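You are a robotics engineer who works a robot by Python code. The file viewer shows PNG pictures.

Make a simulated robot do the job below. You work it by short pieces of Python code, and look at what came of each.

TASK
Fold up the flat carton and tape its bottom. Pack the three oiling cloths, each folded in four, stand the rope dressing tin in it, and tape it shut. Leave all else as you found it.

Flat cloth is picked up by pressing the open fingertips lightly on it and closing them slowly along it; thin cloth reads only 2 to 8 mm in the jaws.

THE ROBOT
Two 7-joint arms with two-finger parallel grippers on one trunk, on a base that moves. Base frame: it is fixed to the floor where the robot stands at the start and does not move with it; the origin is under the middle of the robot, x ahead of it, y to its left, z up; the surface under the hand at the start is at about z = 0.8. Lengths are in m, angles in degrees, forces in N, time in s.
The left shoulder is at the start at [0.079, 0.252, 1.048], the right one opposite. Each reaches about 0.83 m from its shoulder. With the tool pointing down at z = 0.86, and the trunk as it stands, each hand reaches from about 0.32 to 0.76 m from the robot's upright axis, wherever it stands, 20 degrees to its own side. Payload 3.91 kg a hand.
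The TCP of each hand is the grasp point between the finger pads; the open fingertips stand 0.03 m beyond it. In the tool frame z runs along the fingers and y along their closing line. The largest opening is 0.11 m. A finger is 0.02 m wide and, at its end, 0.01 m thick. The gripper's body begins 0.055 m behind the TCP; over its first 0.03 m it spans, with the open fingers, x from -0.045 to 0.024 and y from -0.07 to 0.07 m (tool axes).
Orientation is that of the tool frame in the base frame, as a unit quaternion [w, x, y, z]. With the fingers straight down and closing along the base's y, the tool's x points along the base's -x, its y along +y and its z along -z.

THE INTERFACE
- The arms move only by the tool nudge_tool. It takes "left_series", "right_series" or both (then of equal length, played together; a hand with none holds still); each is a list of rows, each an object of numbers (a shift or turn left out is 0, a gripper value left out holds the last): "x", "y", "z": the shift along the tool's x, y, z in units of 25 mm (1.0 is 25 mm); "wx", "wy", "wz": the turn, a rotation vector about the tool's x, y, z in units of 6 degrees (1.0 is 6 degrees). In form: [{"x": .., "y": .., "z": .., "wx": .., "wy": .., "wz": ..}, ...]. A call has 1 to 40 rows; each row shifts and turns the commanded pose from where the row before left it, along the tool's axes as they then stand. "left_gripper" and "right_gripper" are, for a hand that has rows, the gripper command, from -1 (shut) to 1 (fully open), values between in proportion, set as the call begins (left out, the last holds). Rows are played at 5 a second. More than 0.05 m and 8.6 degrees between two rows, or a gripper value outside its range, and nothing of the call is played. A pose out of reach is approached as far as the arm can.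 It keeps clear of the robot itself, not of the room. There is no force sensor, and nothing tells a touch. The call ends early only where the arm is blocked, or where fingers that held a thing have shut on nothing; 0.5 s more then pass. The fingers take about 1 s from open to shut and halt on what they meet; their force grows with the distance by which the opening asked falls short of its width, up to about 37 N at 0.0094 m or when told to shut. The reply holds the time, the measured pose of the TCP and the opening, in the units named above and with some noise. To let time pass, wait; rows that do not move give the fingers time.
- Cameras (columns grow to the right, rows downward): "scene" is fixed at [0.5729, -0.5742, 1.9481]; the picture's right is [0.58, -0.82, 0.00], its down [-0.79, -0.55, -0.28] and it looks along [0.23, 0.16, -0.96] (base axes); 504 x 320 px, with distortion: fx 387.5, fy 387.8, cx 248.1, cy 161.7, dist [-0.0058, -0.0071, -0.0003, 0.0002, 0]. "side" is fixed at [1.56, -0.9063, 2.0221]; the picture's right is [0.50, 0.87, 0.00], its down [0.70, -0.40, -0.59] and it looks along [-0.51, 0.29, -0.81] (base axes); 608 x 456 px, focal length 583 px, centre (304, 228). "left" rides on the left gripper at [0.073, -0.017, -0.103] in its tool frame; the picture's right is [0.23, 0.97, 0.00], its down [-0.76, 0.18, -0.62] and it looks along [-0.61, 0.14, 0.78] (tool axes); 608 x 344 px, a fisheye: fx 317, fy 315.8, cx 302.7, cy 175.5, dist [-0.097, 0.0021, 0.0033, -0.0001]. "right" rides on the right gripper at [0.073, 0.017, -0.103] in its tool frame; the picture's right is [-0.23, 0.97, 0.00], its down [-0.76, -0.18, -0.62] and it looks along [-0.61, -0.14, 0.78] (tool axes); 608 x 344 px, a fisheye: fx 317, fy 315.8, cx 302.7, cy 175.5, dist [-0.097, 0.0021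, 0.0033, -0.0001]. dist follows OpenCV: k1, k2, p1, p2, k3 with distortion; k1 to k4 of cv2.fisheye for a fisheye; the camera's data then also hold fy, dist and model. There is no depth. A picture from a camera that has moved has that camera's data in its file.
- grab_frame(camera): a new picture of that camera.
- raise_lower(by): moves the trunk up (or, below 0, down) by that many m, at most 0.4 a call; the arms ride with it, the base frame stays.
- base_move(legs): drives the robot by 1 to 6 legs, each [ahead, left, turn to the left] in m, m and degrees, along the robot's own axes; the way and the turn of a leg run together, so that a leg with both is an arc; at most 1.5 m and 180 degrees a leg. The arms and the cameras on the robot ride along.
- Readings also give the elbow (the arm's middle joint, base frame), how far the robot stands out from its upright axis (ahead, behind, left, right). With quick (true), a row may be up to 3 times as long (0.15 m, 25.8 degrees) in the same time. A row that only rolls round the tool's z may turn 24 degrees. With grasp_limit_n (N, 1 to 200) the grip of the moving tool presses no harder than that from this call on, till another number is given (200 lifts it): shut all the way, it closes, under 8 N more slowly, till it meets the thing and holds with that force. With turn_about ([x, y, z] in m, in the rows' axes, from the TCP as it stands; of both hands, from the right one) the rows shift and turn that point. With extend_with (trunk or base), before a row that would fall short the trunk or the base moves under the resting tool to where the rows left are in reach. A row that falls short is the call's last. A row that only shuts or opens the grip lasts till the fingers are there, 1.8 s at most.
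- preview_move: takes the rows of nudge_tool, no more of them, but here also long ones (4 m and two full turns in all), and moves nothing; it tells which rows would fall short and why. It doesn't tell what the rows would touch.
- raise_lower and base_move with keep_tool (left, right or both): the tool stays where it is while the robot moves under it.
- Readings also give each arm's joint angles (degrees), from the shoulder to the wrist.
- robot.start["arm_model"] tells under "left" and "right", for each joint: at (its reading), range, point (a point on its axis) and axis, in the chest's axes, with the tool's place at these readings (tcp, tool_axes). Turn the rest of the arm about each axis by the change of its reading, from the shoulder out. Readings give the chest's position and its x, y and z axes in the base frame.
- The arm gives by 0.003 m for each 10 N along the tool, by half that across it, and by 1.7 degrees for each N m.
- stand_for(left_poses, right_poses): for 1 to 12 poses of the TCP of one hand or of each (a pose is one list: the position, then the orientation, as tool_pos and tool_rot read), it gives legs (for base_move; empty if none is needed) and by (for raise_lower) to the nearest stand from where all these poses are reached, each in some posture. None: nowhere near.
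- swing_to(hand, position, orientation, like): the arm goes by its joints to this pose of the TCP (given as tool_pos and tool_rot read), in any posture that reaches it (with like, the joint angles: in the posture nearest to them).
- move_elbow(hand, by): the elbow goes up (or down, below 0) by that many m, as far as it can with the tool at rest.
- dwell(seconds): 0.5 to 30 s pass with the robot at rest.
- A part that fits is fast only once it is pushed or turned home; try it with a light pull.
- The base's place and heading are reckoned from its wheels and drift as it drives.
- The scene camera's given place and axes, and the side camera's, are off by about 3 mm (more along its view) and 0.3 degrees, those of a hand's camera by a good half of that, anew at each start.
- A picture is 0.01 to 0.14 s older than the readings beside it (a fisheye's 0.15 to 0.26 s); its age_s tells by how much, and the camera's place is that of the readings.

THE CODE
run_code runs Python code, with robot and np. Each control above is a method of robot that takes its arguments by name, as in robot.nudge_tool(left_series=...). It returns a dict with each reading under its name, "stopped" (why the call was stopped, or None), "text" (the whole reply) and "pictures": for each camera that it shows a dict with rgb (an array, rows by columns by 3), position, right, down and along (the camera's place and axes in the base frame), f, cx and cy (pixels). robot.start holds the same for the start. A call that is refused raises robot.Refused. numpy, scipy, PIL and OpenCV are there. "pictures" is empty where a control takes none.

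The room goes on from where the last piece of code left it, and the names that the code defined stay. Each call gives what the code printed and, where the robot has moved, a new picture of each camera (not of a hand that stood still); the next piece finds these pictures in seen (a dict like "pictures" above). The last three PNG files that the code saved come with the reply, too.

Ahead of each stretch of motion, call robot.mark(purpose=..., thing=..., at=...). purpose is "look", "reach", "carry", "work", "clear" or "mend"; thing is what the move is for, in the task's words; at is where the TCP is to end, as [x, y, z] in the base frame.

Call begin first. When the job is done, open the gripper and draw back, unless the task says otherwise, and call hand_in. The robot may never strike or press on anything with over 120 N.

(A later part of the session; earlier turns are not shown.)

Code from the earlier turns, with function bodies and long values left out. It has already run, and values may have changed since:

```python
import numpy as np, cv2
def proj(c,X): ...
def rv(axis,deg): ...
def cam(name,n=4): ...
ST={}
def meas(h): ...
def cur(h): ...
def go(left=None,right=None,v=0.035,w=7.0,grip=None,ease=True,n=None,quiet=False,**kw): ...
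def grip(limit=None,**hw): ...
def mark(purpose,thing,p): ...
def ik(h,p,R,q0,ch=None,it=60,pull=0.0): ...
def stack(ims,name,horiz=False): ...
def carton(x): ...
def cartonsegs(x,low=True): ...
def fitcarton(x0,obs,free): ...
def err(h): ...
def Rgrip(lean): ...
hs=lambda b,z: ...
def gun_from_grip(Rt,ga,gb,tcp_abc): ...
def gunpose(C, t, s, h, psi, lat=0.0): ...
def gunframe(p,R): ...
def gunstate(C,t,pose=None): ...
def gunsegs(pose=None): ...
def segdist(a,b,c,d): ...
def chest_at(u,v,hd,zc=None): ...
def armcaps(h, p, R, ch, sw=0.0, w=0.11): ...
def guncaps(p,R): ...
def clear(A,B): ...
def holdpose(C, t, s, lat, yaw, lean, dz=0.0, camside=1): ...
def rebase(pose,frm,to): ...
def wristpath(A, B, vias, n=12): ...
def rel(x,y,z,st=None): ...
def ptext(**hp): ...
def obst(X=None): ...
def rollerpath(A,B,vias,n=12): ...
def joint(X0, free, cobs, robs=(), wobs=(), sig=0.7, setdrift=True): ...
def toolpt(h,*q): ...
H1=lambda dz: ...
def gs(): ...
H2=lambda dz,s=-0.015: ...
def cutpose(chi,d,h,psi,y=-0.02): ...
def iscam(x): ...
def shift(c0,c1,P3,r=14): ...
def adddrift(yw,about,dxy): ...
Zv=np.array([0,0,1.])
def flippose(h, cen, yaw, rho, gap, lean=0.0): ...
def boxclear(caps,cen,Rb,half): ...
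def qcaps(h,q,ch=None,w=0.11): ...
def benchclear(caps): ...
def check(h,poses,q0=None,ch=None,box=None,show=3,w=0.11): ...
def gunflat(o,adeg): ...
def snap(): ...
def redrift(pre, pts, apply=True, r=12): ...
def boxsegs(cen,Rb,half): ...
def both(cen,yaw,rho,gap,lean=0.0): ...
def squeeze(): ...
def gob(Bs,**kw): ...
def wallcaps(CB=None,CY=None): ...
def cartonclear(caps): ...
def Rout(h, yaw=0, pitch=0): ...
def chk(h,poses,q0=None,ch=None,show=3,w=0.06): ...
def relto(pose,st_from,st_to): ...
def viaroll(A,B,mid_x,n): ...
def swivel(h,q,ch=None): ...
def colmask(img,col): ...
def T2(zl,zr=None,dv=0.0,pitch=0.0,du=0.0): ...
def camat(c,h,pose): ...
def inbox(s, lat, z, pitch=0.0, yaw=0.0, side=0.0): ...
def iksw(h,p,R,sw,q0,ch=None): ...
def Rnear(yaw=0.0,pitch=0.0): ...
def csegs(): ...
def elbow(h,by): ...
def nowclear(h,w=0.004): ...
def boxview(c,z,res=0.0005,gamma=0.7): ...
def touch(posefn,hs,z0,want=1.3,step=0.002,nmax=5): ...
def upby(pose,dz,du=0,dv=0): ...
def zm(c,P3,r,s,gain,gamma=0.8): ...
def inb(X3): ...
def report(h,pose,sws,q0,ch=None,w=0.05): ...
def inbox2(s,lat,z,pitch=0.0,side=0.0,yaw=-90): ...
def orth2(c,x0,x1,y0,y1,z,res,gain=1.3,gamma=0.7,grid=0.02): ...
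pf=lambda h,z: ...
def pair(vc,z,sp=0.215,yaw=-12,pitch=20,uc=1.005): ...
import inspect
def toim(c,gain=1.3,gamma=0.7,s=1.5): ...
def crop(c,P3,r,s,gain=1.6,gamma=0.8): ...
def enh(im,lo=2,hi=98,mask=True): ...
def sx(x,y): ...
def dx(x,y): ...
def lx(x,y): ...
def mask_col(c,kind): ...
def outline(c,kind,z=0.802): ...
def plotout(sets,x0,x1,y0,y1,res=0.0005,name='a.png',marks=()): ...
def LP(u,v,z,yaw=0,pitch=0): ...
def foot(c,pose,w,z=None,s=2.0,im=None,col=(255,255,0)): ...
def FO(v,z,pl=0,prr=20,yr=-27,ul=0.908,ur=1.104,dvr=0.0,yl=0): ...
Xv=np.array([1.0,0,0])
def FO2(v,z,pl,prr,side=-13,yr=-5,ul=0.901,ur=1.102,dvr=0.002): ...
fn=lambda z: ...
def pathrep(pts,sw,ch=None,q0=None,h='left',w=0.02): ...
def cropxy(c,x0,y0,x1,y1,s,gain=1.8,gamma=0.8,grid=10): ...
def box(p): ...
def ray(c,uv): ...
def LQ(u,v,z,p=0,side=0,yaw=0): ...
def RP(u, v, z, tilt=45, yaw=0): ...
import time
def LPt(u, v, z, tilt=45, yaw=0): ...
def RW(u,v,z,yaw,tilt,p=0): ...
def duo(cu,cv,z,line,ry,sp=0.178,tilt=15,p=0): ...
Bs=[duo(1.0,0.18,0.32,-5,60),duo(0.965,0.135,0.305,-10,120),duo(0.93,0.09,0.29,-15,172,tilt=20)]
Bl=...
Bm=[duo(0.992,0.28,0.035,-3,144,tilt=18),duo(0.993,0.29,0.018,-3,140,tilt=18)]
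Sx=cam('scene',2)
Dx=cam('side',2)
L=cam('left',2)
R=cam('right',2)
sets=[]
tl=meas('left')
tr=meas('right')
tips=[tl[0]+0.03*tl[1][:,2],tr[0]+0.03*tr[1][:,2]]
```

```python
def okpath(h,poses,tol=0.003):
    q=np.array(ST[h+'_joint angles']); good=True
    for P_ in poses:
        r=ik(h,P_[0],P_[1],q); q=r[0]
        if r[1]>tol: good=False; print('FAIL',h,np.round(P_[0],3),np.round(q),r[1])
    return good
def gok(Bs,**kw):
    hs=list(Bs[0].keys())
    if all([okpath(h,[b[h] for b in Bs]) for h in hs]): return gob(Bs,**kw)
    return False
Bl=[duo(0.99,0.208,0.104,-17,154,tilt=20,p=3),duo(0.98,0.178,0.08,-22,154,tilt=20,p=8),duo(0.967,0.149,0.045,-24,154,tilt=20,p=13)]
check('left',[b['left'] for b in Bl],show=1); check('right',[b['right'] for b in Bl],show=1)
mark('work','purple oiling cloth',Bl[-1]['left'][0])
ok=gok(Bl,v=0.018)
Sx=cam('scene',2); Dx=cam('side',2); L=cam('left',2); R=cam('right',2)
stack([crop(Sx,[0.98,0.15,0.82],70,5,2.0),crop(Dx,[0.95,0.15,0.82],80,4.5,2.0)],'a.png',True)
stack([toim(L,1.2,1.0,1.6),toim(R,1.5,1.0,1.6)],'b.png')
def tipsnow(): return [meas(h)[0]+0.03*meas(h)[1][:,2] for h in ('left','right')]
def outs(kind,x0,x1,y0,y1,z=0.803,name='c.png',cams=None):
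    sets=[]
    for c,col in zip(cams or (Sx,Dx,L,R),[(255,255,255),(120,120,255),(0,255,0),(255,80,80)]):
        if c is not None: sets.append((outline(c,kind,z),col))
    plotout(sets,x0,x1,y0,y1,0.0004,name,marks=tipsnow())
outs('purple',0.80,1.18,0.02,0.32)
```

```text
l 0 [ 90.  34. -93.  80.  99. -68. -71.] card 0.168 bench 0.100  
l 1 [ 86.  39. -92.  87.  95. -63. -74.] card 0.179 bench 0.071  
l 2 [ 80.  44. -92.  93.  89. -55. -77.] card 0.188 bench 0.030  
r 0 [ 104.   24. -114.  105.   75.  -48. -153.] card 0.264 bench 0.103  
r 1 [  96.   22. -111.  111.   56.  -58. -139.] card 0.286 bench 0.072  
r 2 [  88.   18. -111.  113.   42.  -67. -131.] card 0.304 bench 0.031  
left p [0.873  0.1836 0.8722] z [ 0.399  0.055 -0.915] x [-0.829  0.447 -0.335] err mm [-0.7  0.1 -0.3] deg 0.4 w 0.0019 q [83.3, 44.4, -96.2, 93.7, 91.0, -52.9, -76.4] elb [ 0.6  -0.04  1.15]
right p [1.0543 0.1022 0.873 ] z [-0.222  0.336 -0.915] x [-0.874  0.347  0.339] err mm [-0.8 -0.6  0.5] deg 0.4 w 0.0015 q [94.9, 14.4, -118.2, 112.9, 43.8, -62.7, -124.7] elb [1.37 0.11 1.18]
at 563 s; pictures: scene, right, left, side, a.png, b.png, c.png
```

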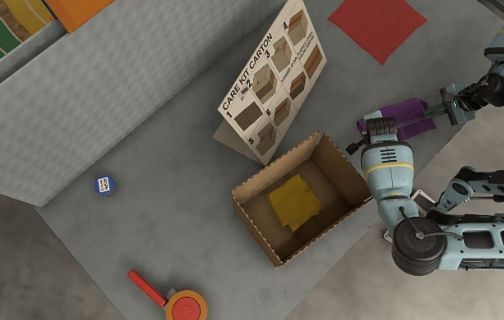

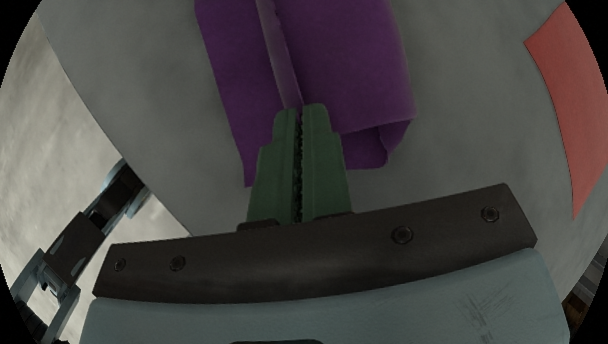

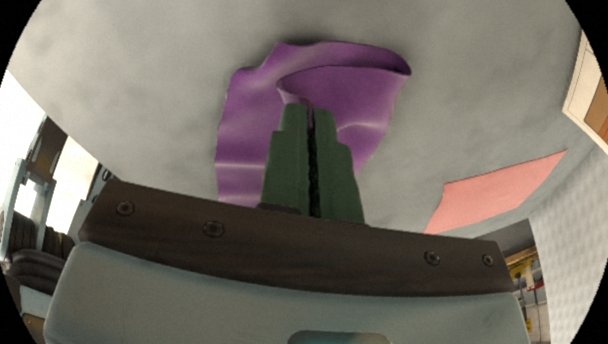

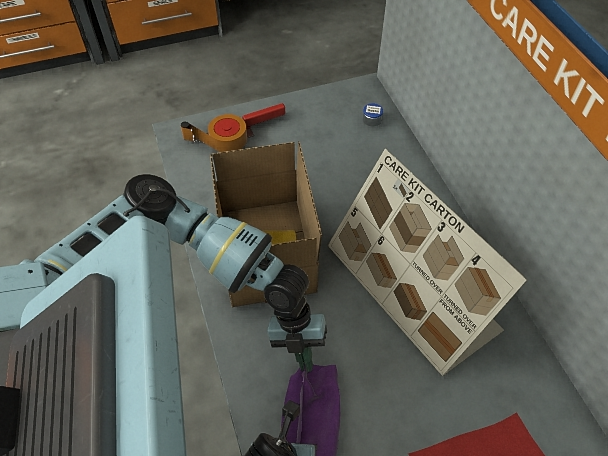

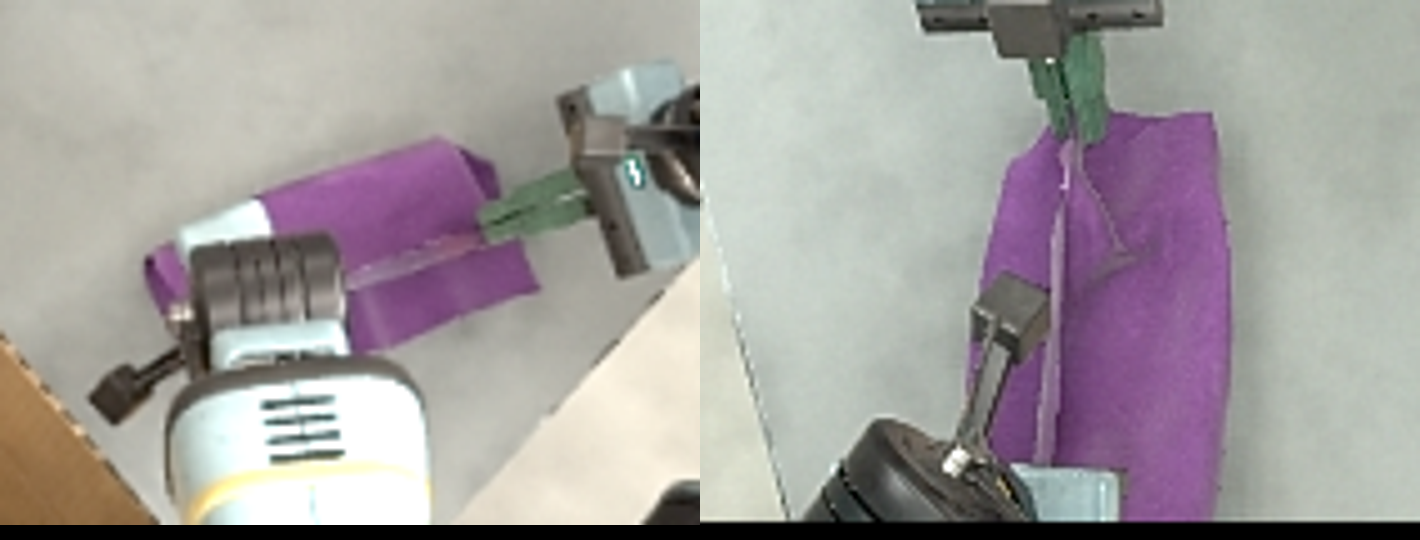

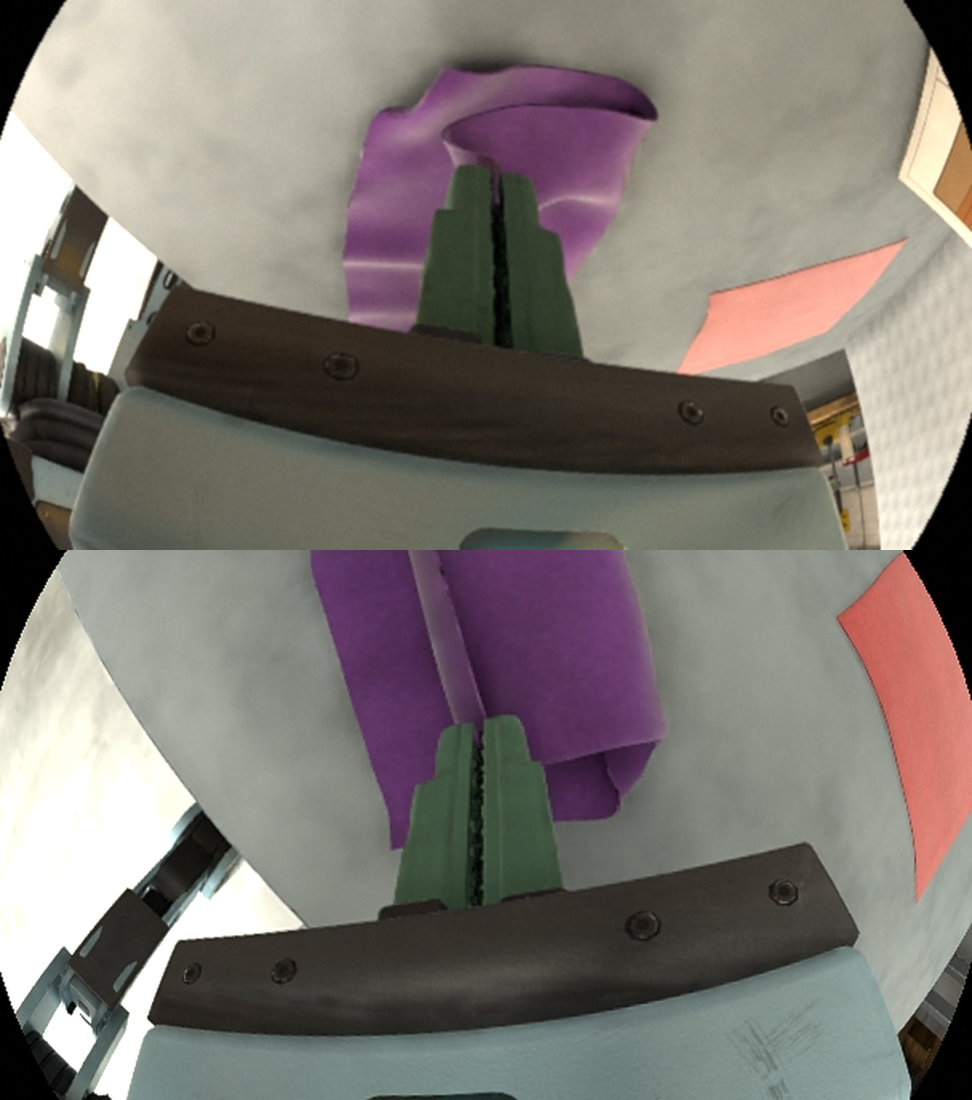

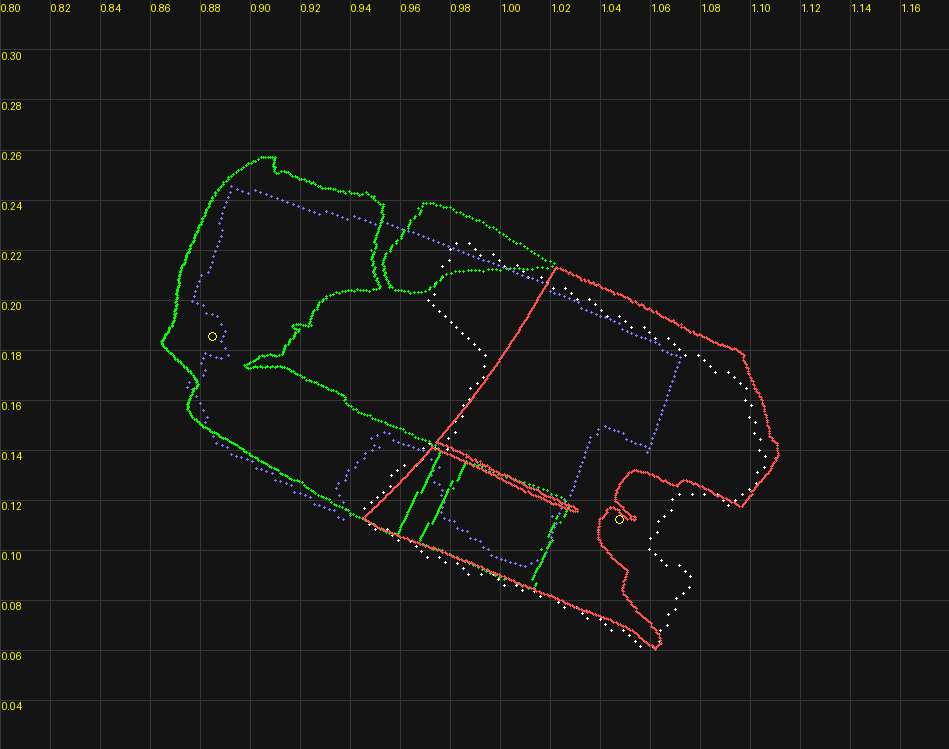

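```python
Bl=[duo(0.962,0.137,0.032,-25,153,tilt=18,p=24),duo(0.958,0.129,0.021,-25.5,153,tilt=16,p=32)]
check('left',[b['left'] for b in Bl],show=1,w=0.03); check('right',[b['right'] for b in Bl],show=1,w=0.03)
ok=gok(Bl,v=0.012)
Sx=cam('scene',2); Dx=cam('side',2); L=cam('left',2); R=cam('right',2)
stack([crop(Sx,[0.98,0.15,0.82],70,5,2.0),crop(Dx,[0.95,0.15,0.82],80,4.5,2.0)],'a.png',True)
stack([toim(L,1.2,1.0,1.6),toim(R,1.5,1.0,1.6)],'b.png')
```

```text
l 0 [ 78.  50. -96. 101.  78. -41. -74.] card 0.223 bench 0.022  
l 1 [ 73.  54. -95. 105.  66. -33. -69.] card 0.229 bench 0.008  
r 0 [  87.    9. -117.  112.   34.  -79. -122.] card 0.343 bench 0.022  
r 1 [  82.    4. -117.  109.   29.  -90. -122.] card 0.351 bench 0.008  
left p [0.8636 0.1572 0.845 ] z [ 0.468  0.346 -0.813] x [-0.807  0.543 -0.233] err mm [-0.   0.1 -0.5] deg 0.3 w 0.0019 q [74.0, 53.8, -96.4, 105.5, 65.1, -31.5, -67.7] elb [ 0.57 -0.1   1.13]
right p [1.0395 0.0731 0.8459] z [-0.025  0.58  -0.814] x [-0.921  0.304  0.245] err mm [ 0.2 -0.2  0.4] deg 0.3 w 0.0015 q [90.0, -0.9, -124.4, 108.9, 35.1, -85.0, -114.4] elb [1.28 0.09 1.15]
at 565 s; pictures: scene, right, left, side, a.png, b.png
```

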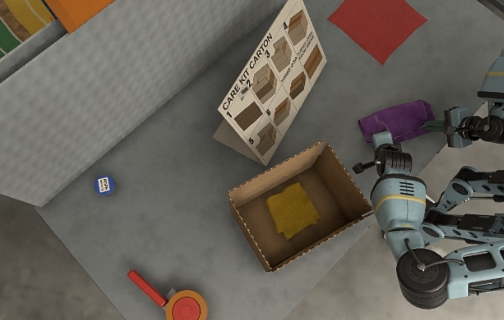

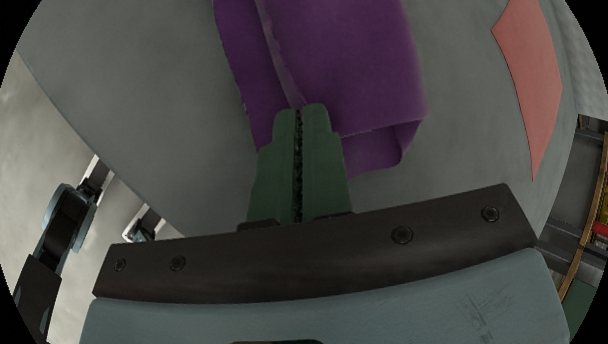

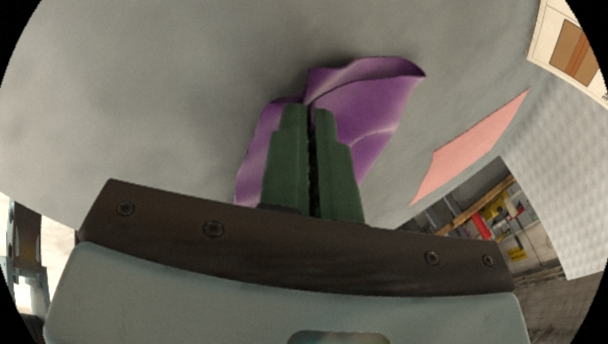

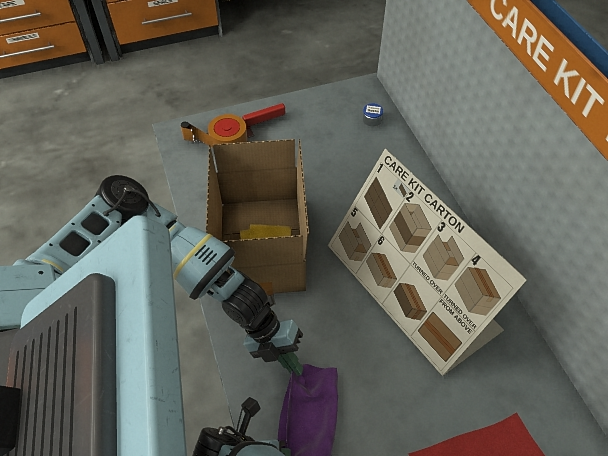

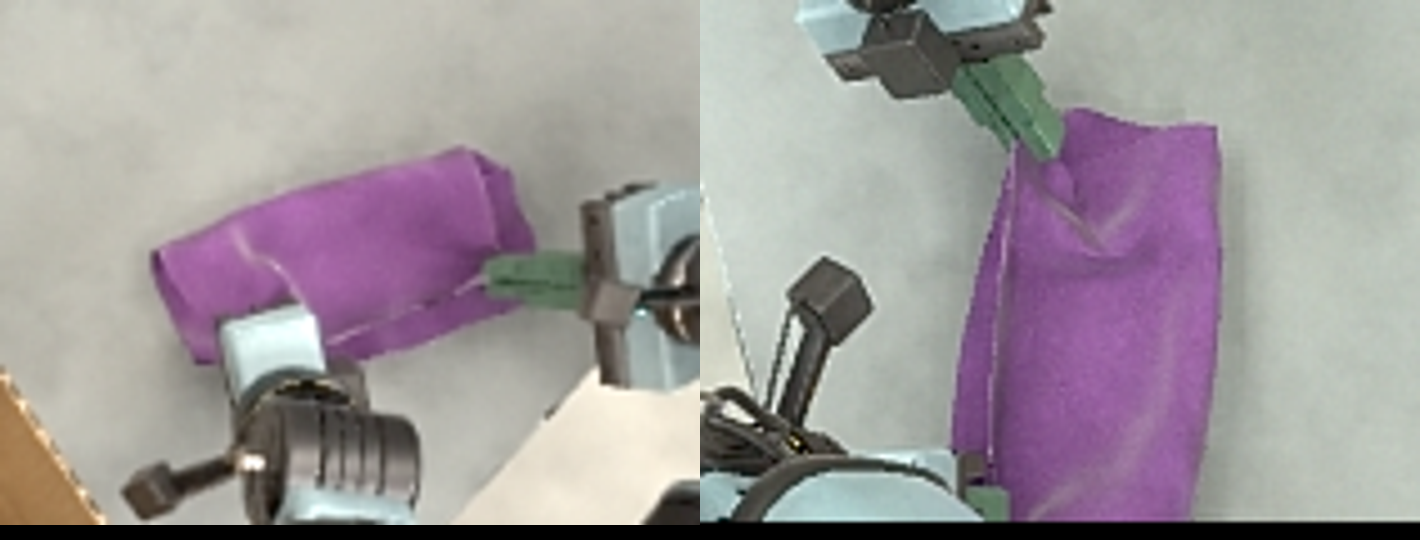

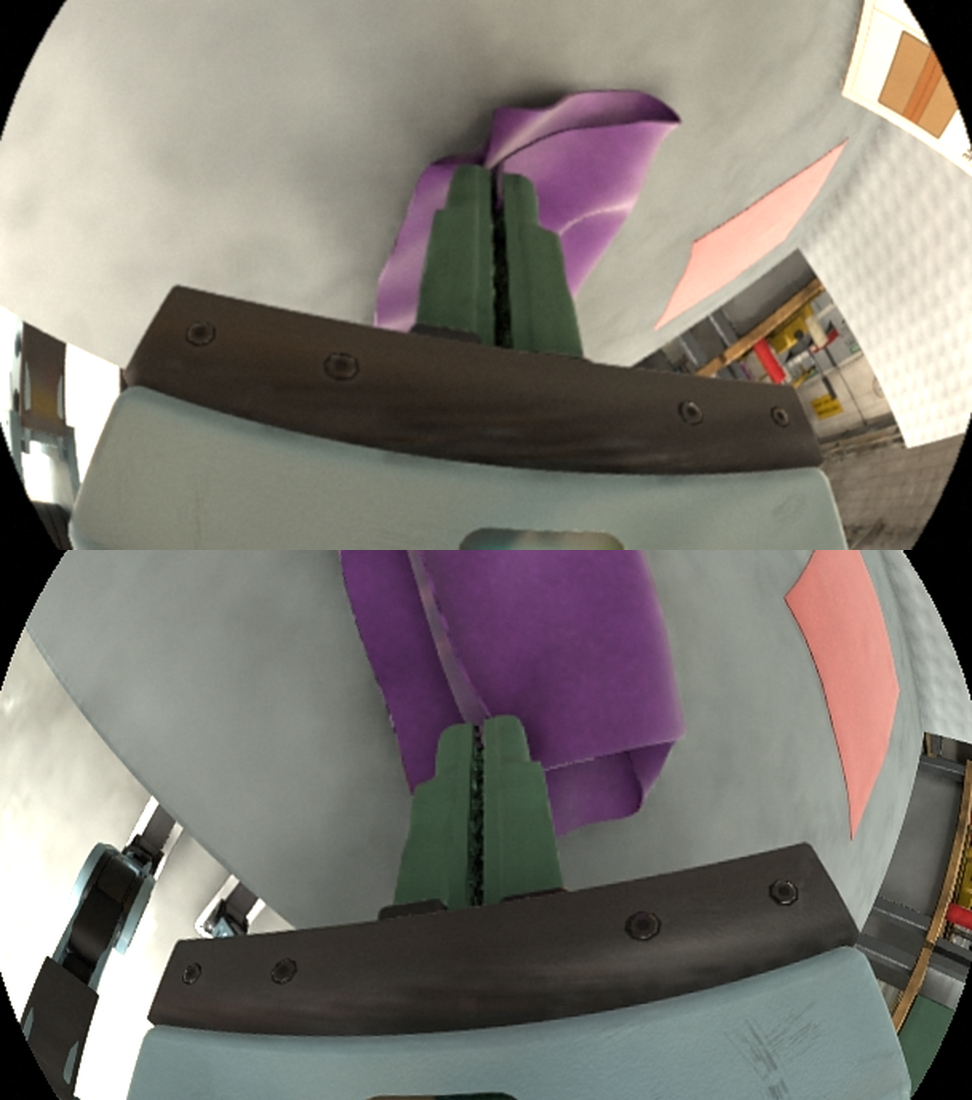

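```python
grip(200,left=0.026,right=0.026)
pl,Rl=cur('left'); pr,Rr=cur('right')
A={'left':(pl+np.array([-0.004,-0.006,0.028]),rv(Xv,-8)@Rl),'right':(pr+np.array([0.004,-0.014,0.022]),Rr)}
B={'left':LPt(0.90,0.17,0.11,5,-10),'right':RW(1.12,0.09,0.11,110,12,20)}
C_={'left':LP(0.965,0.16,0.10,-24),'right':RW(1.27,0.14,0.16,30,0,10)}
for h in ('left','right'):
    check(h,[x[h] for x in (A,B,C_)],show=1)
mark('clear','purple oiling cloth',C_['left'][0])
ok=gok([A,B,C_],v=0.03)
Sx=cam('scene',6); Dx=cam('side',6); L=cam('left',3); R=cam('right',2)
stack([crop(Sx,[0.98,0.15,0.82],70,5,2.0),crop(Dx,[0.95,0.15,0.82],80,4.5,2.0)],'a.png',True)
stack([toim(L,1.2,1.0,1.6),toim(R,1.5,1.0,1.6)],'b.png')
outs('purple',0.80,1.18,0.02,0.32)
```

```text
left p [0.863  0.1577 0.8449] z [ 0.47   0.344 -0.813] x [-0.806  0.543 -0.236] err mm [-0.6  0.6 -0.6] deg 0.3 w 0.0258 q [74.1, 53.8, -96.4, 105.3, 65.4, -31.5, -67.9] elb [ 0.57 -0.1   1.13]
right p [1.0387 0.0736 0.8461] z [-0.023  0.578 -0.816] x [-0.921  0.306  0.242] err mm [-0.6  0.3  0.6] deg 0.4 w 0.0258 q [90.0, -0.9, -124.3, 108.7, 35.3, -85.0, -114.5] elb [1.28 0.09 1.15]
l 0 [ 79.  55. -96. 106.  79. -40. -73.] card 0.218 bench 0.021  
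l 1 [ 92.  37. -95. 100.  83. -77. -41.] card 0.219 bench 0.110  
l 2 [ 90.  26. -94.  99.  77. -82.  45.] card 0.253 bench 0.100  
r 0 [  89.    1. -120.  114.   34.  -90. -116.] card 0.348 bench 0.009  
r 1 [  90.   32. -105.  131.   45.  -76.  -90.] card 0.401 bench 0.105  
r 2 [ 92.  53. -90. 128.  70. -85. -40.] card 0.396 bench 0.151  
left p [0.9647 0.1608 0.9299] z [ 0.004 -0.002 -1.   ] x [-0.403 -0.915  0.   ] err mm [-0.3  0.8 -0.1] deg 0.4 w 0.0258 q [91.5, 25.9, -95.9, 99.0, 78.3, -80.8, 45.7] elb [0.69 0.03 1.17]
right p [1.2693 0.1339 0.9901] z [ 0.001  0.174 -0.985] x [0.866 0.492 0.088] err mm [-0.7 -0.9  0.6] deg 0.1 w 0.0258 q [88.6, 53.1, -85.8, 128.0, 69.0, -87.8, -40.2] elb [1.57 0.02 1.18]
at 570 s; pictures: scene, right, left, side, a.png, b.png, c.png
```

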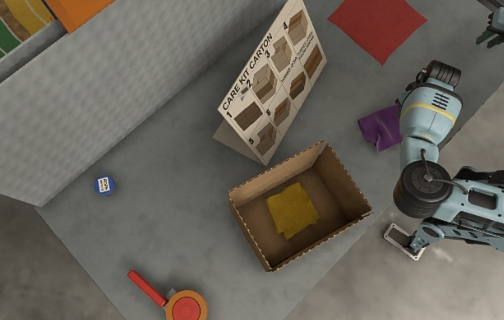

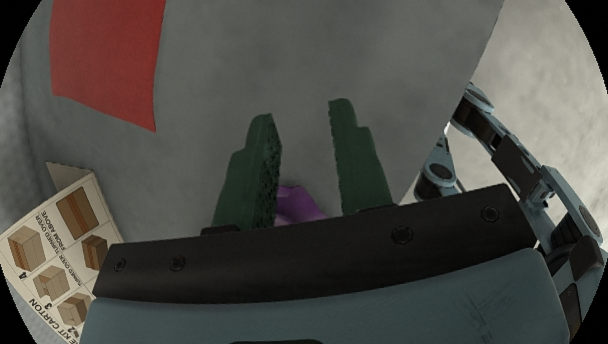

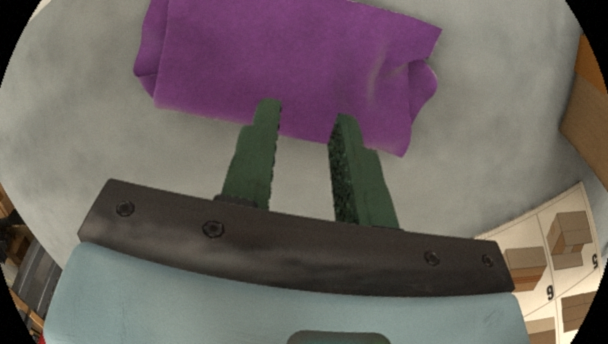

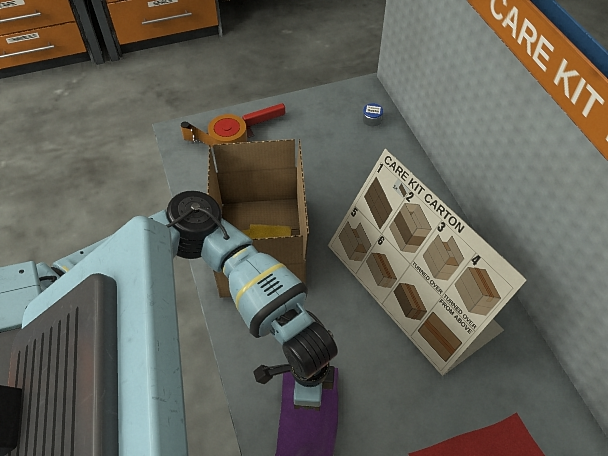

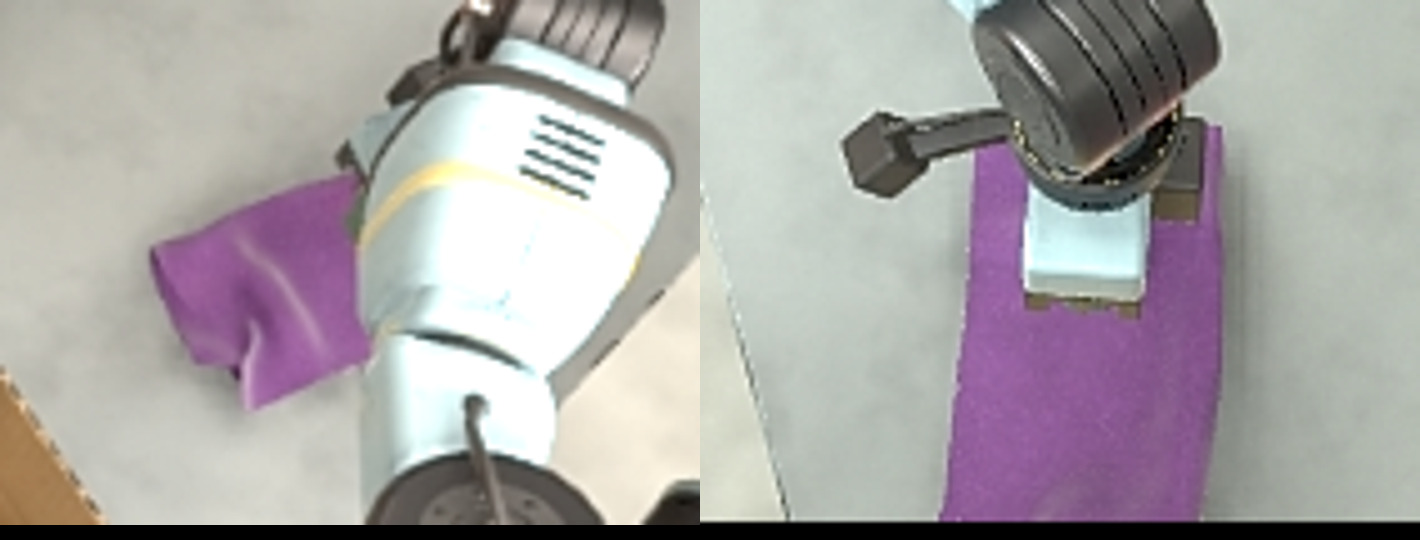

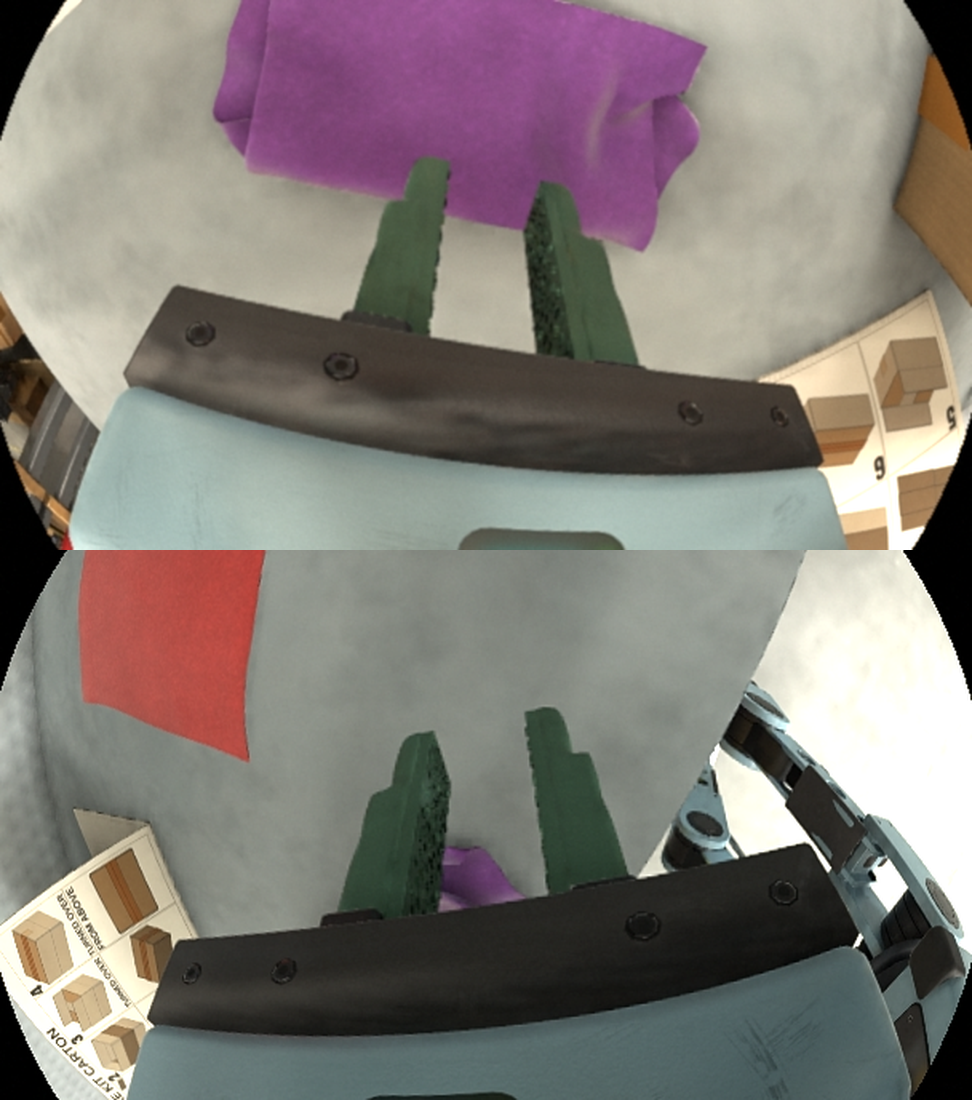

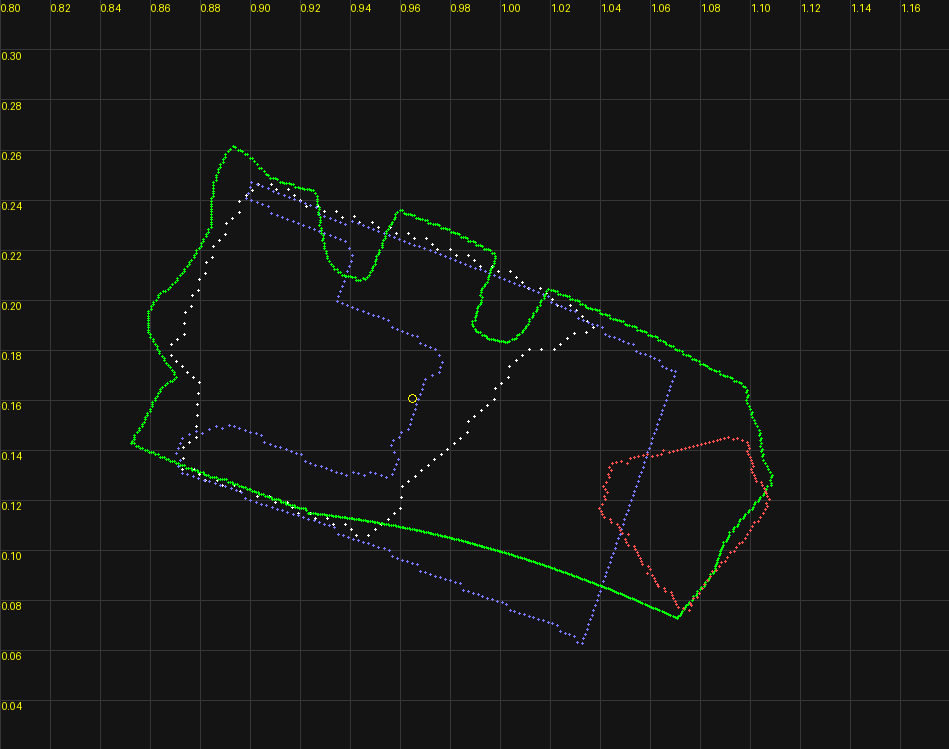

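```python
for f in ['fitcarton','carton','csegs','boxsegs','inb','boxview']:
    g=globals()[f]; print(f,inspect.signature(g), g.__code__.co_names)
stack([cropxy(Sx,215,130,385,285,5,1.4),cropxy(Dx,190,125,325,305,4,1.4)],'a.png',True)
```

```text
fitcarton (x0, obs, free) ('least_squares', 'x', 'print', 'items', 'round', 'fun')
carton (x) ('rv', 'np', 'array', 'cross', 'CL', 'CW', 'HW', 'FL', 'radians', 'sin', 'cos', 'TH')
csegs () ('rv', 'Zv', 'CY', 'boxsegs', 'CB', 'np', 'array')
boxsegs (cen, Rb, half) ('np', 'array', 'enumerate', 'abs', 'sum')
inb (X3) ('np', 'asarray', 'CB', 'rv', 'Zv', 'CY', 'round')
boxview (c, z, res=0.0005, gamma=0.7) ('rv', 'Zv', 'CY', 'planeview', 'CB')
at 570 s; pictures: a.png
```

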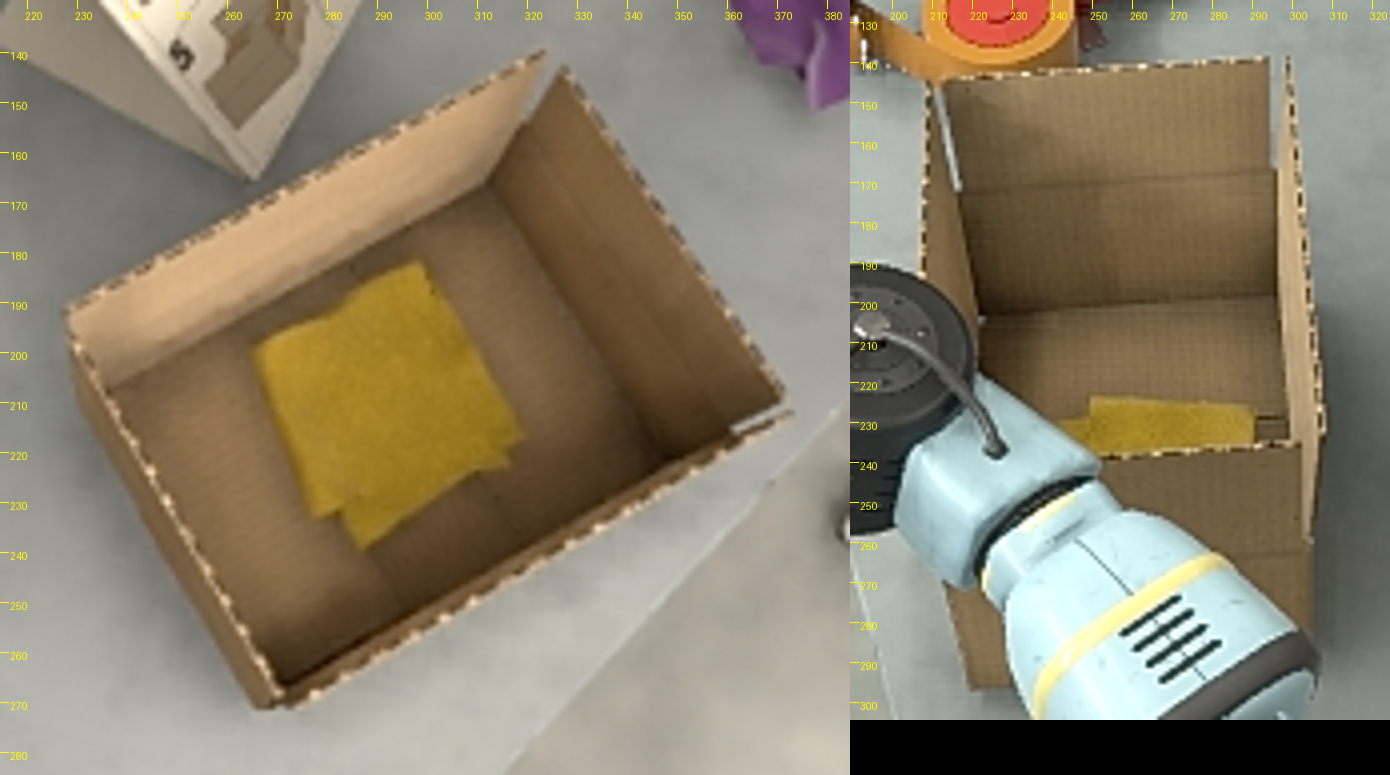

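```python
from scipy.optimize import least_squares
obs=[(Sx,(228,191.5),(-0.138,0.100,0.237)),(Sx,(323.5,140),(0.138,0.100,0.237)),(Sx,(373,212),(0.138,-0.100,0.237)),(Sx,(271,271.5),(-0.138,-0.100,0.237)),
     (Sx,(327,143),(0.14,0.095,0.237)),(Sx,(371.5,208),(0.14,-0.095,0.237)),
     (Dx,(294,139),(-0.14,0.095,0.237)),(Dx,(212,144.5),(-0.14,-0.095,0.237)),(Dx,(302,235),(0.14,0.095,0.237)),(Dx,(219.5,296.5),(0.1415,-0.102,0.0))]
def res(x):
    Rm=rv(Zv,x[2]); return np.concatenate([np.asarray(proj(c,np.array([x[0],x[1],0.8])+Rm@np.array(p))).ravel()-np.array(uv) for c,uv,p in obs])
r=least_squares(res,[0.54,0.16,-17]); print(r.x,np.round(r.fun,1))
CB=np.array([r.x[0],r.x[1],0.8]); CY=float(r.x[2]); Rc=rv(Zv,CY)
print([np.round(CB+Rc@np.array([a*0.1415,b*0.102,0]),3) for a in (-1,1) for b in (-1,1)])
boxview(Sx,0.02).save('a.png')
```

```text
[  0.5294   0.1826 -14.7116] [ 1.1  2.6  3.2  0.6 -0.8 -1.5  0.2 -1.6  1.4 -1.1  0.2  0.3 -0.5 -1.6  0.9 -2.8  0.2 -1.7  0.9  0.1]
[array([0.367, 0.12 , 0.8  ]), array([0.418, 0.317, 0.8  ]), array([0.64 , 0.048, 0.8  ]), array([0.692, 0.245, 0.8  ])]
at 570 s; pictures: a.png
```

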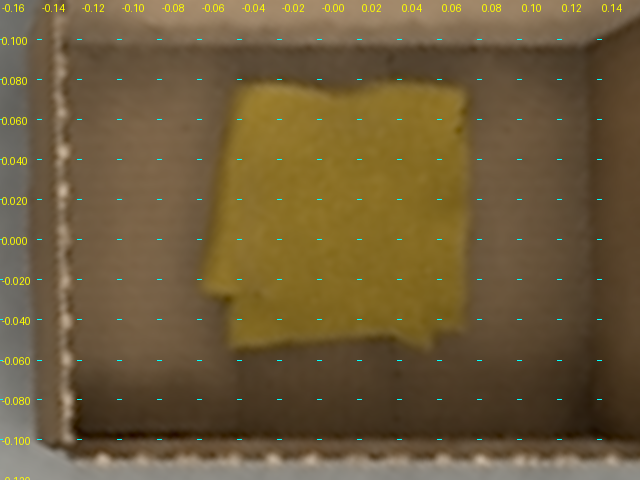

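```python
fn=lambda z: LP(0.982,0.157,z,-23,0)
mark('reach','purple oiling cloth',fn(0.003)[0])
go(left=[fn(0.03),fn(0.007)],v=0.02,grip={'left':0.07},grasp_limit_n=200,quiet=True)
go(left=[fn(0.003)],n=1)
L0p=cam('left',3)
grip(7.8,left=0.0)
L1p=cam('left',3)
grip(200,left=0.0)
L=cam('left',3)
stack([toim(L0p,1.2,1.0,1.3),toim(L1p,1.2,1.0,1.3),toim(L,1.2,1.0,1.3)],'b.png')
```

```text
left p [0.9818 0.1582 0.8354] z [ 0.003 -0.    -1.   ] x [-0.385 -0.923 -0.001] err mm [-0.2  1.2  2.4] deg 0.4 w 0.0695 q [82.8, 20.4, -100.5, 89.3, 70.8, -73.0, 45.8] elb [0.72 0.03 1.12]
left p [0.9826 0.1582 0.8358] z [ 0.003  0.002 -1.   ] x [-0.393 -0.92  -0.004] err mm [0.6 1.2 2.8] deg 0.3 w 0.0084 q [83.2, 20.3, -101.2, 89.3, 71.1, -72.3, 45.6] elb [0.72 0.03 1.13]
left p [0.9826 0.1583 0.8358] z [ 0.003  0.002 -1.   ] x [-0.393 -0.92  -0.004] err mm [0.6 1.3 2.8] deg 0.3 w 0.0084 q [83.2, 20.3, -101.2, 89.3, 71.1, -72.3, 45.6] elb [0.72 0.03 1.13]
at 577 s; pictures: scene, left, side, b.png
```

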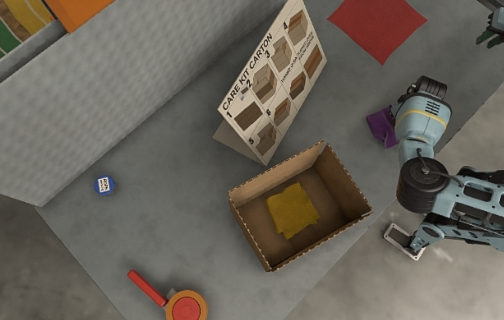

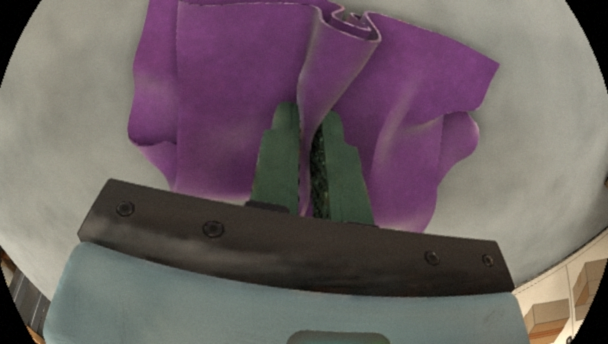

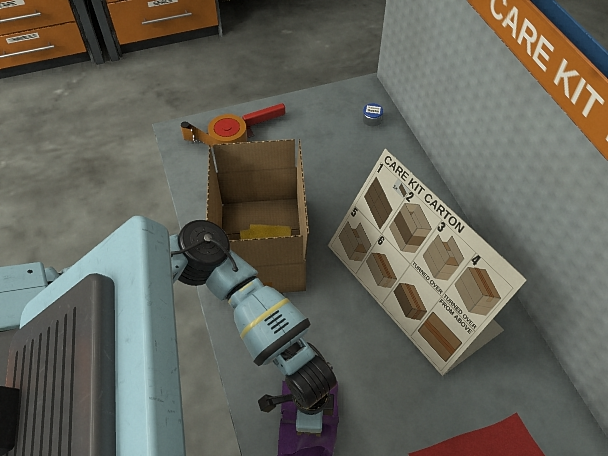

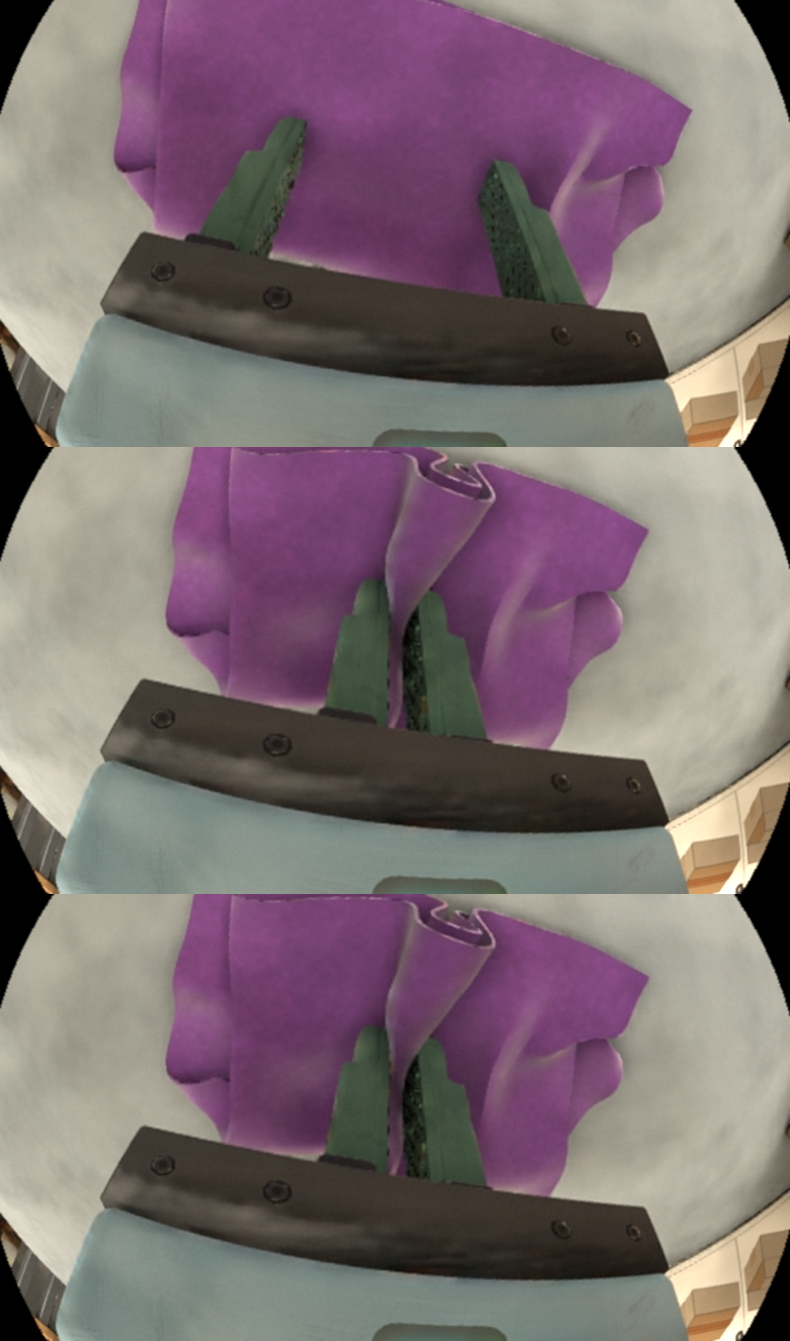

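```python
mark('carry','purple oiling cloth',inbox(0.07,0.015,0.055,-15,0,-2)[0])
go(left=[fn(0.045)],v=0.012)
L=cam('left',3); Dx=cam('side',3); Sx=cam('scene',3)
stack([toim(L,1.2,1.0,1.8)],'b.png')
stack([crop(Sx,[0.98,0.15,0.82],70,5,2.0),crop(Dx,[0.95,0.15,0.82],80,4.5,2.0)],'a.png',True)
```

```text
left p [0.9818 0.158  0.875 ] z [ 0.002  0.001 -1.   ] x [-0.393 -0.92  -0.002] err mm [-0.2  1.   0. ] deg 0.2 w 0.0042 q [86.3, 21.9, -98.9, 93.8, 73.5, -76.3, 46.8] elb [0.71 0.03 1.15]
at 579 s; pictures: scene, left, side, b.png, a.png
```

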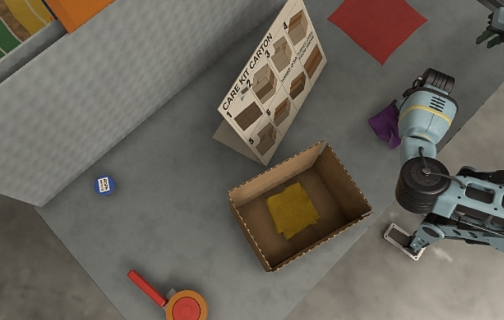

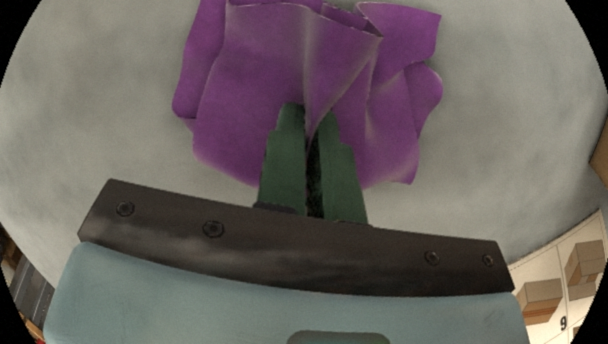

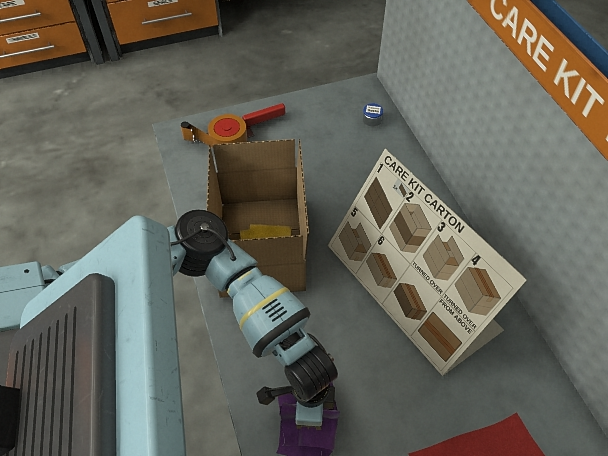

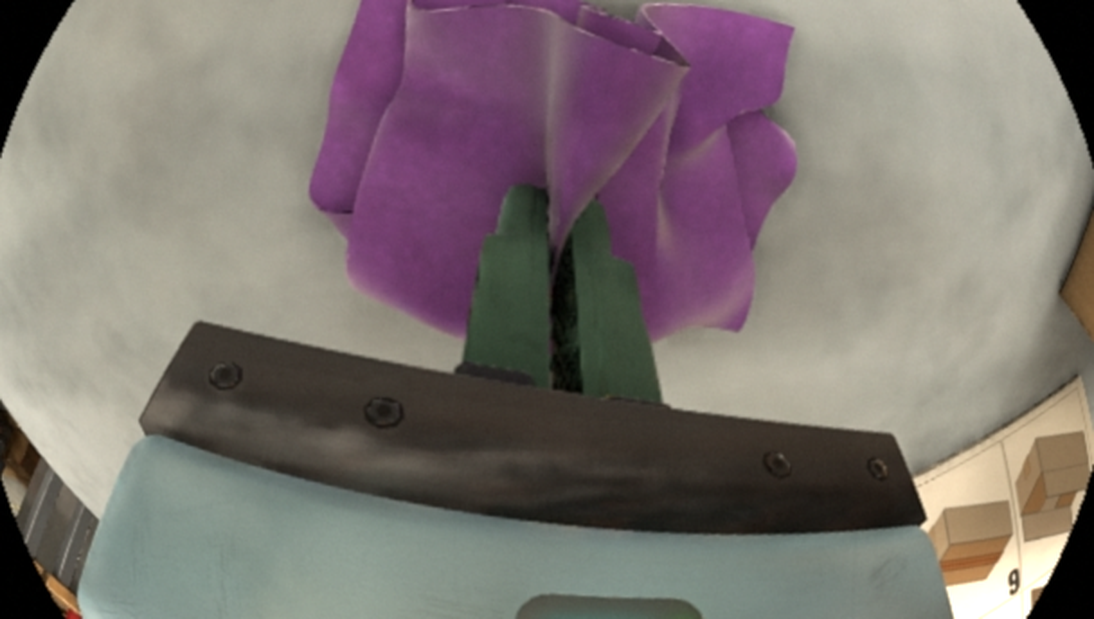

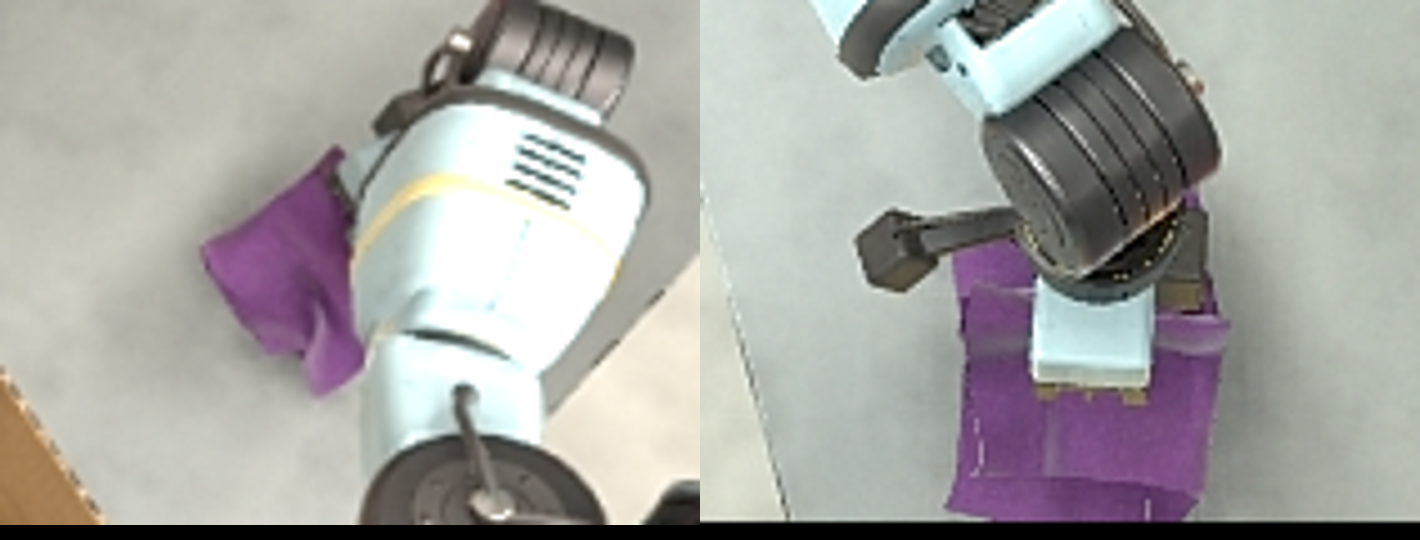

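```python
go(left=[fn(0.10),LP(0.965,0.157,0.165,-21)],v=0.022)
time.sleep(1.5)
L=cam('left',2); Dx=cam('side',2); Sx=cam('scene',2); R=cam('right',2)
stack([toim(L,1.2,1.0,1.6),toim(R,1.5,1.0,1.6)],'b.png')
stack([crop(Sx,[0.96,0.15,0.9],70,5,2.0),crop(Dx,[0.95,0.15,0.9],80,4.5,2.0)],'a.png',True)
```

```text
left p [0.9643 0.157  0.9948] z [-0.001  0.002 -1.   ] x [-0.359 -0.933 -0.001] err mm [-0.7  0.  -0.2] deg 0.1 w 0.0042 q [97.5, 27.0, -92.9, 102.9, 84.3, -86.0, 50.0] elb [0.68 0.03 1.21]
at 582 s; pictures: scene, left, side, b.png, a.png
```

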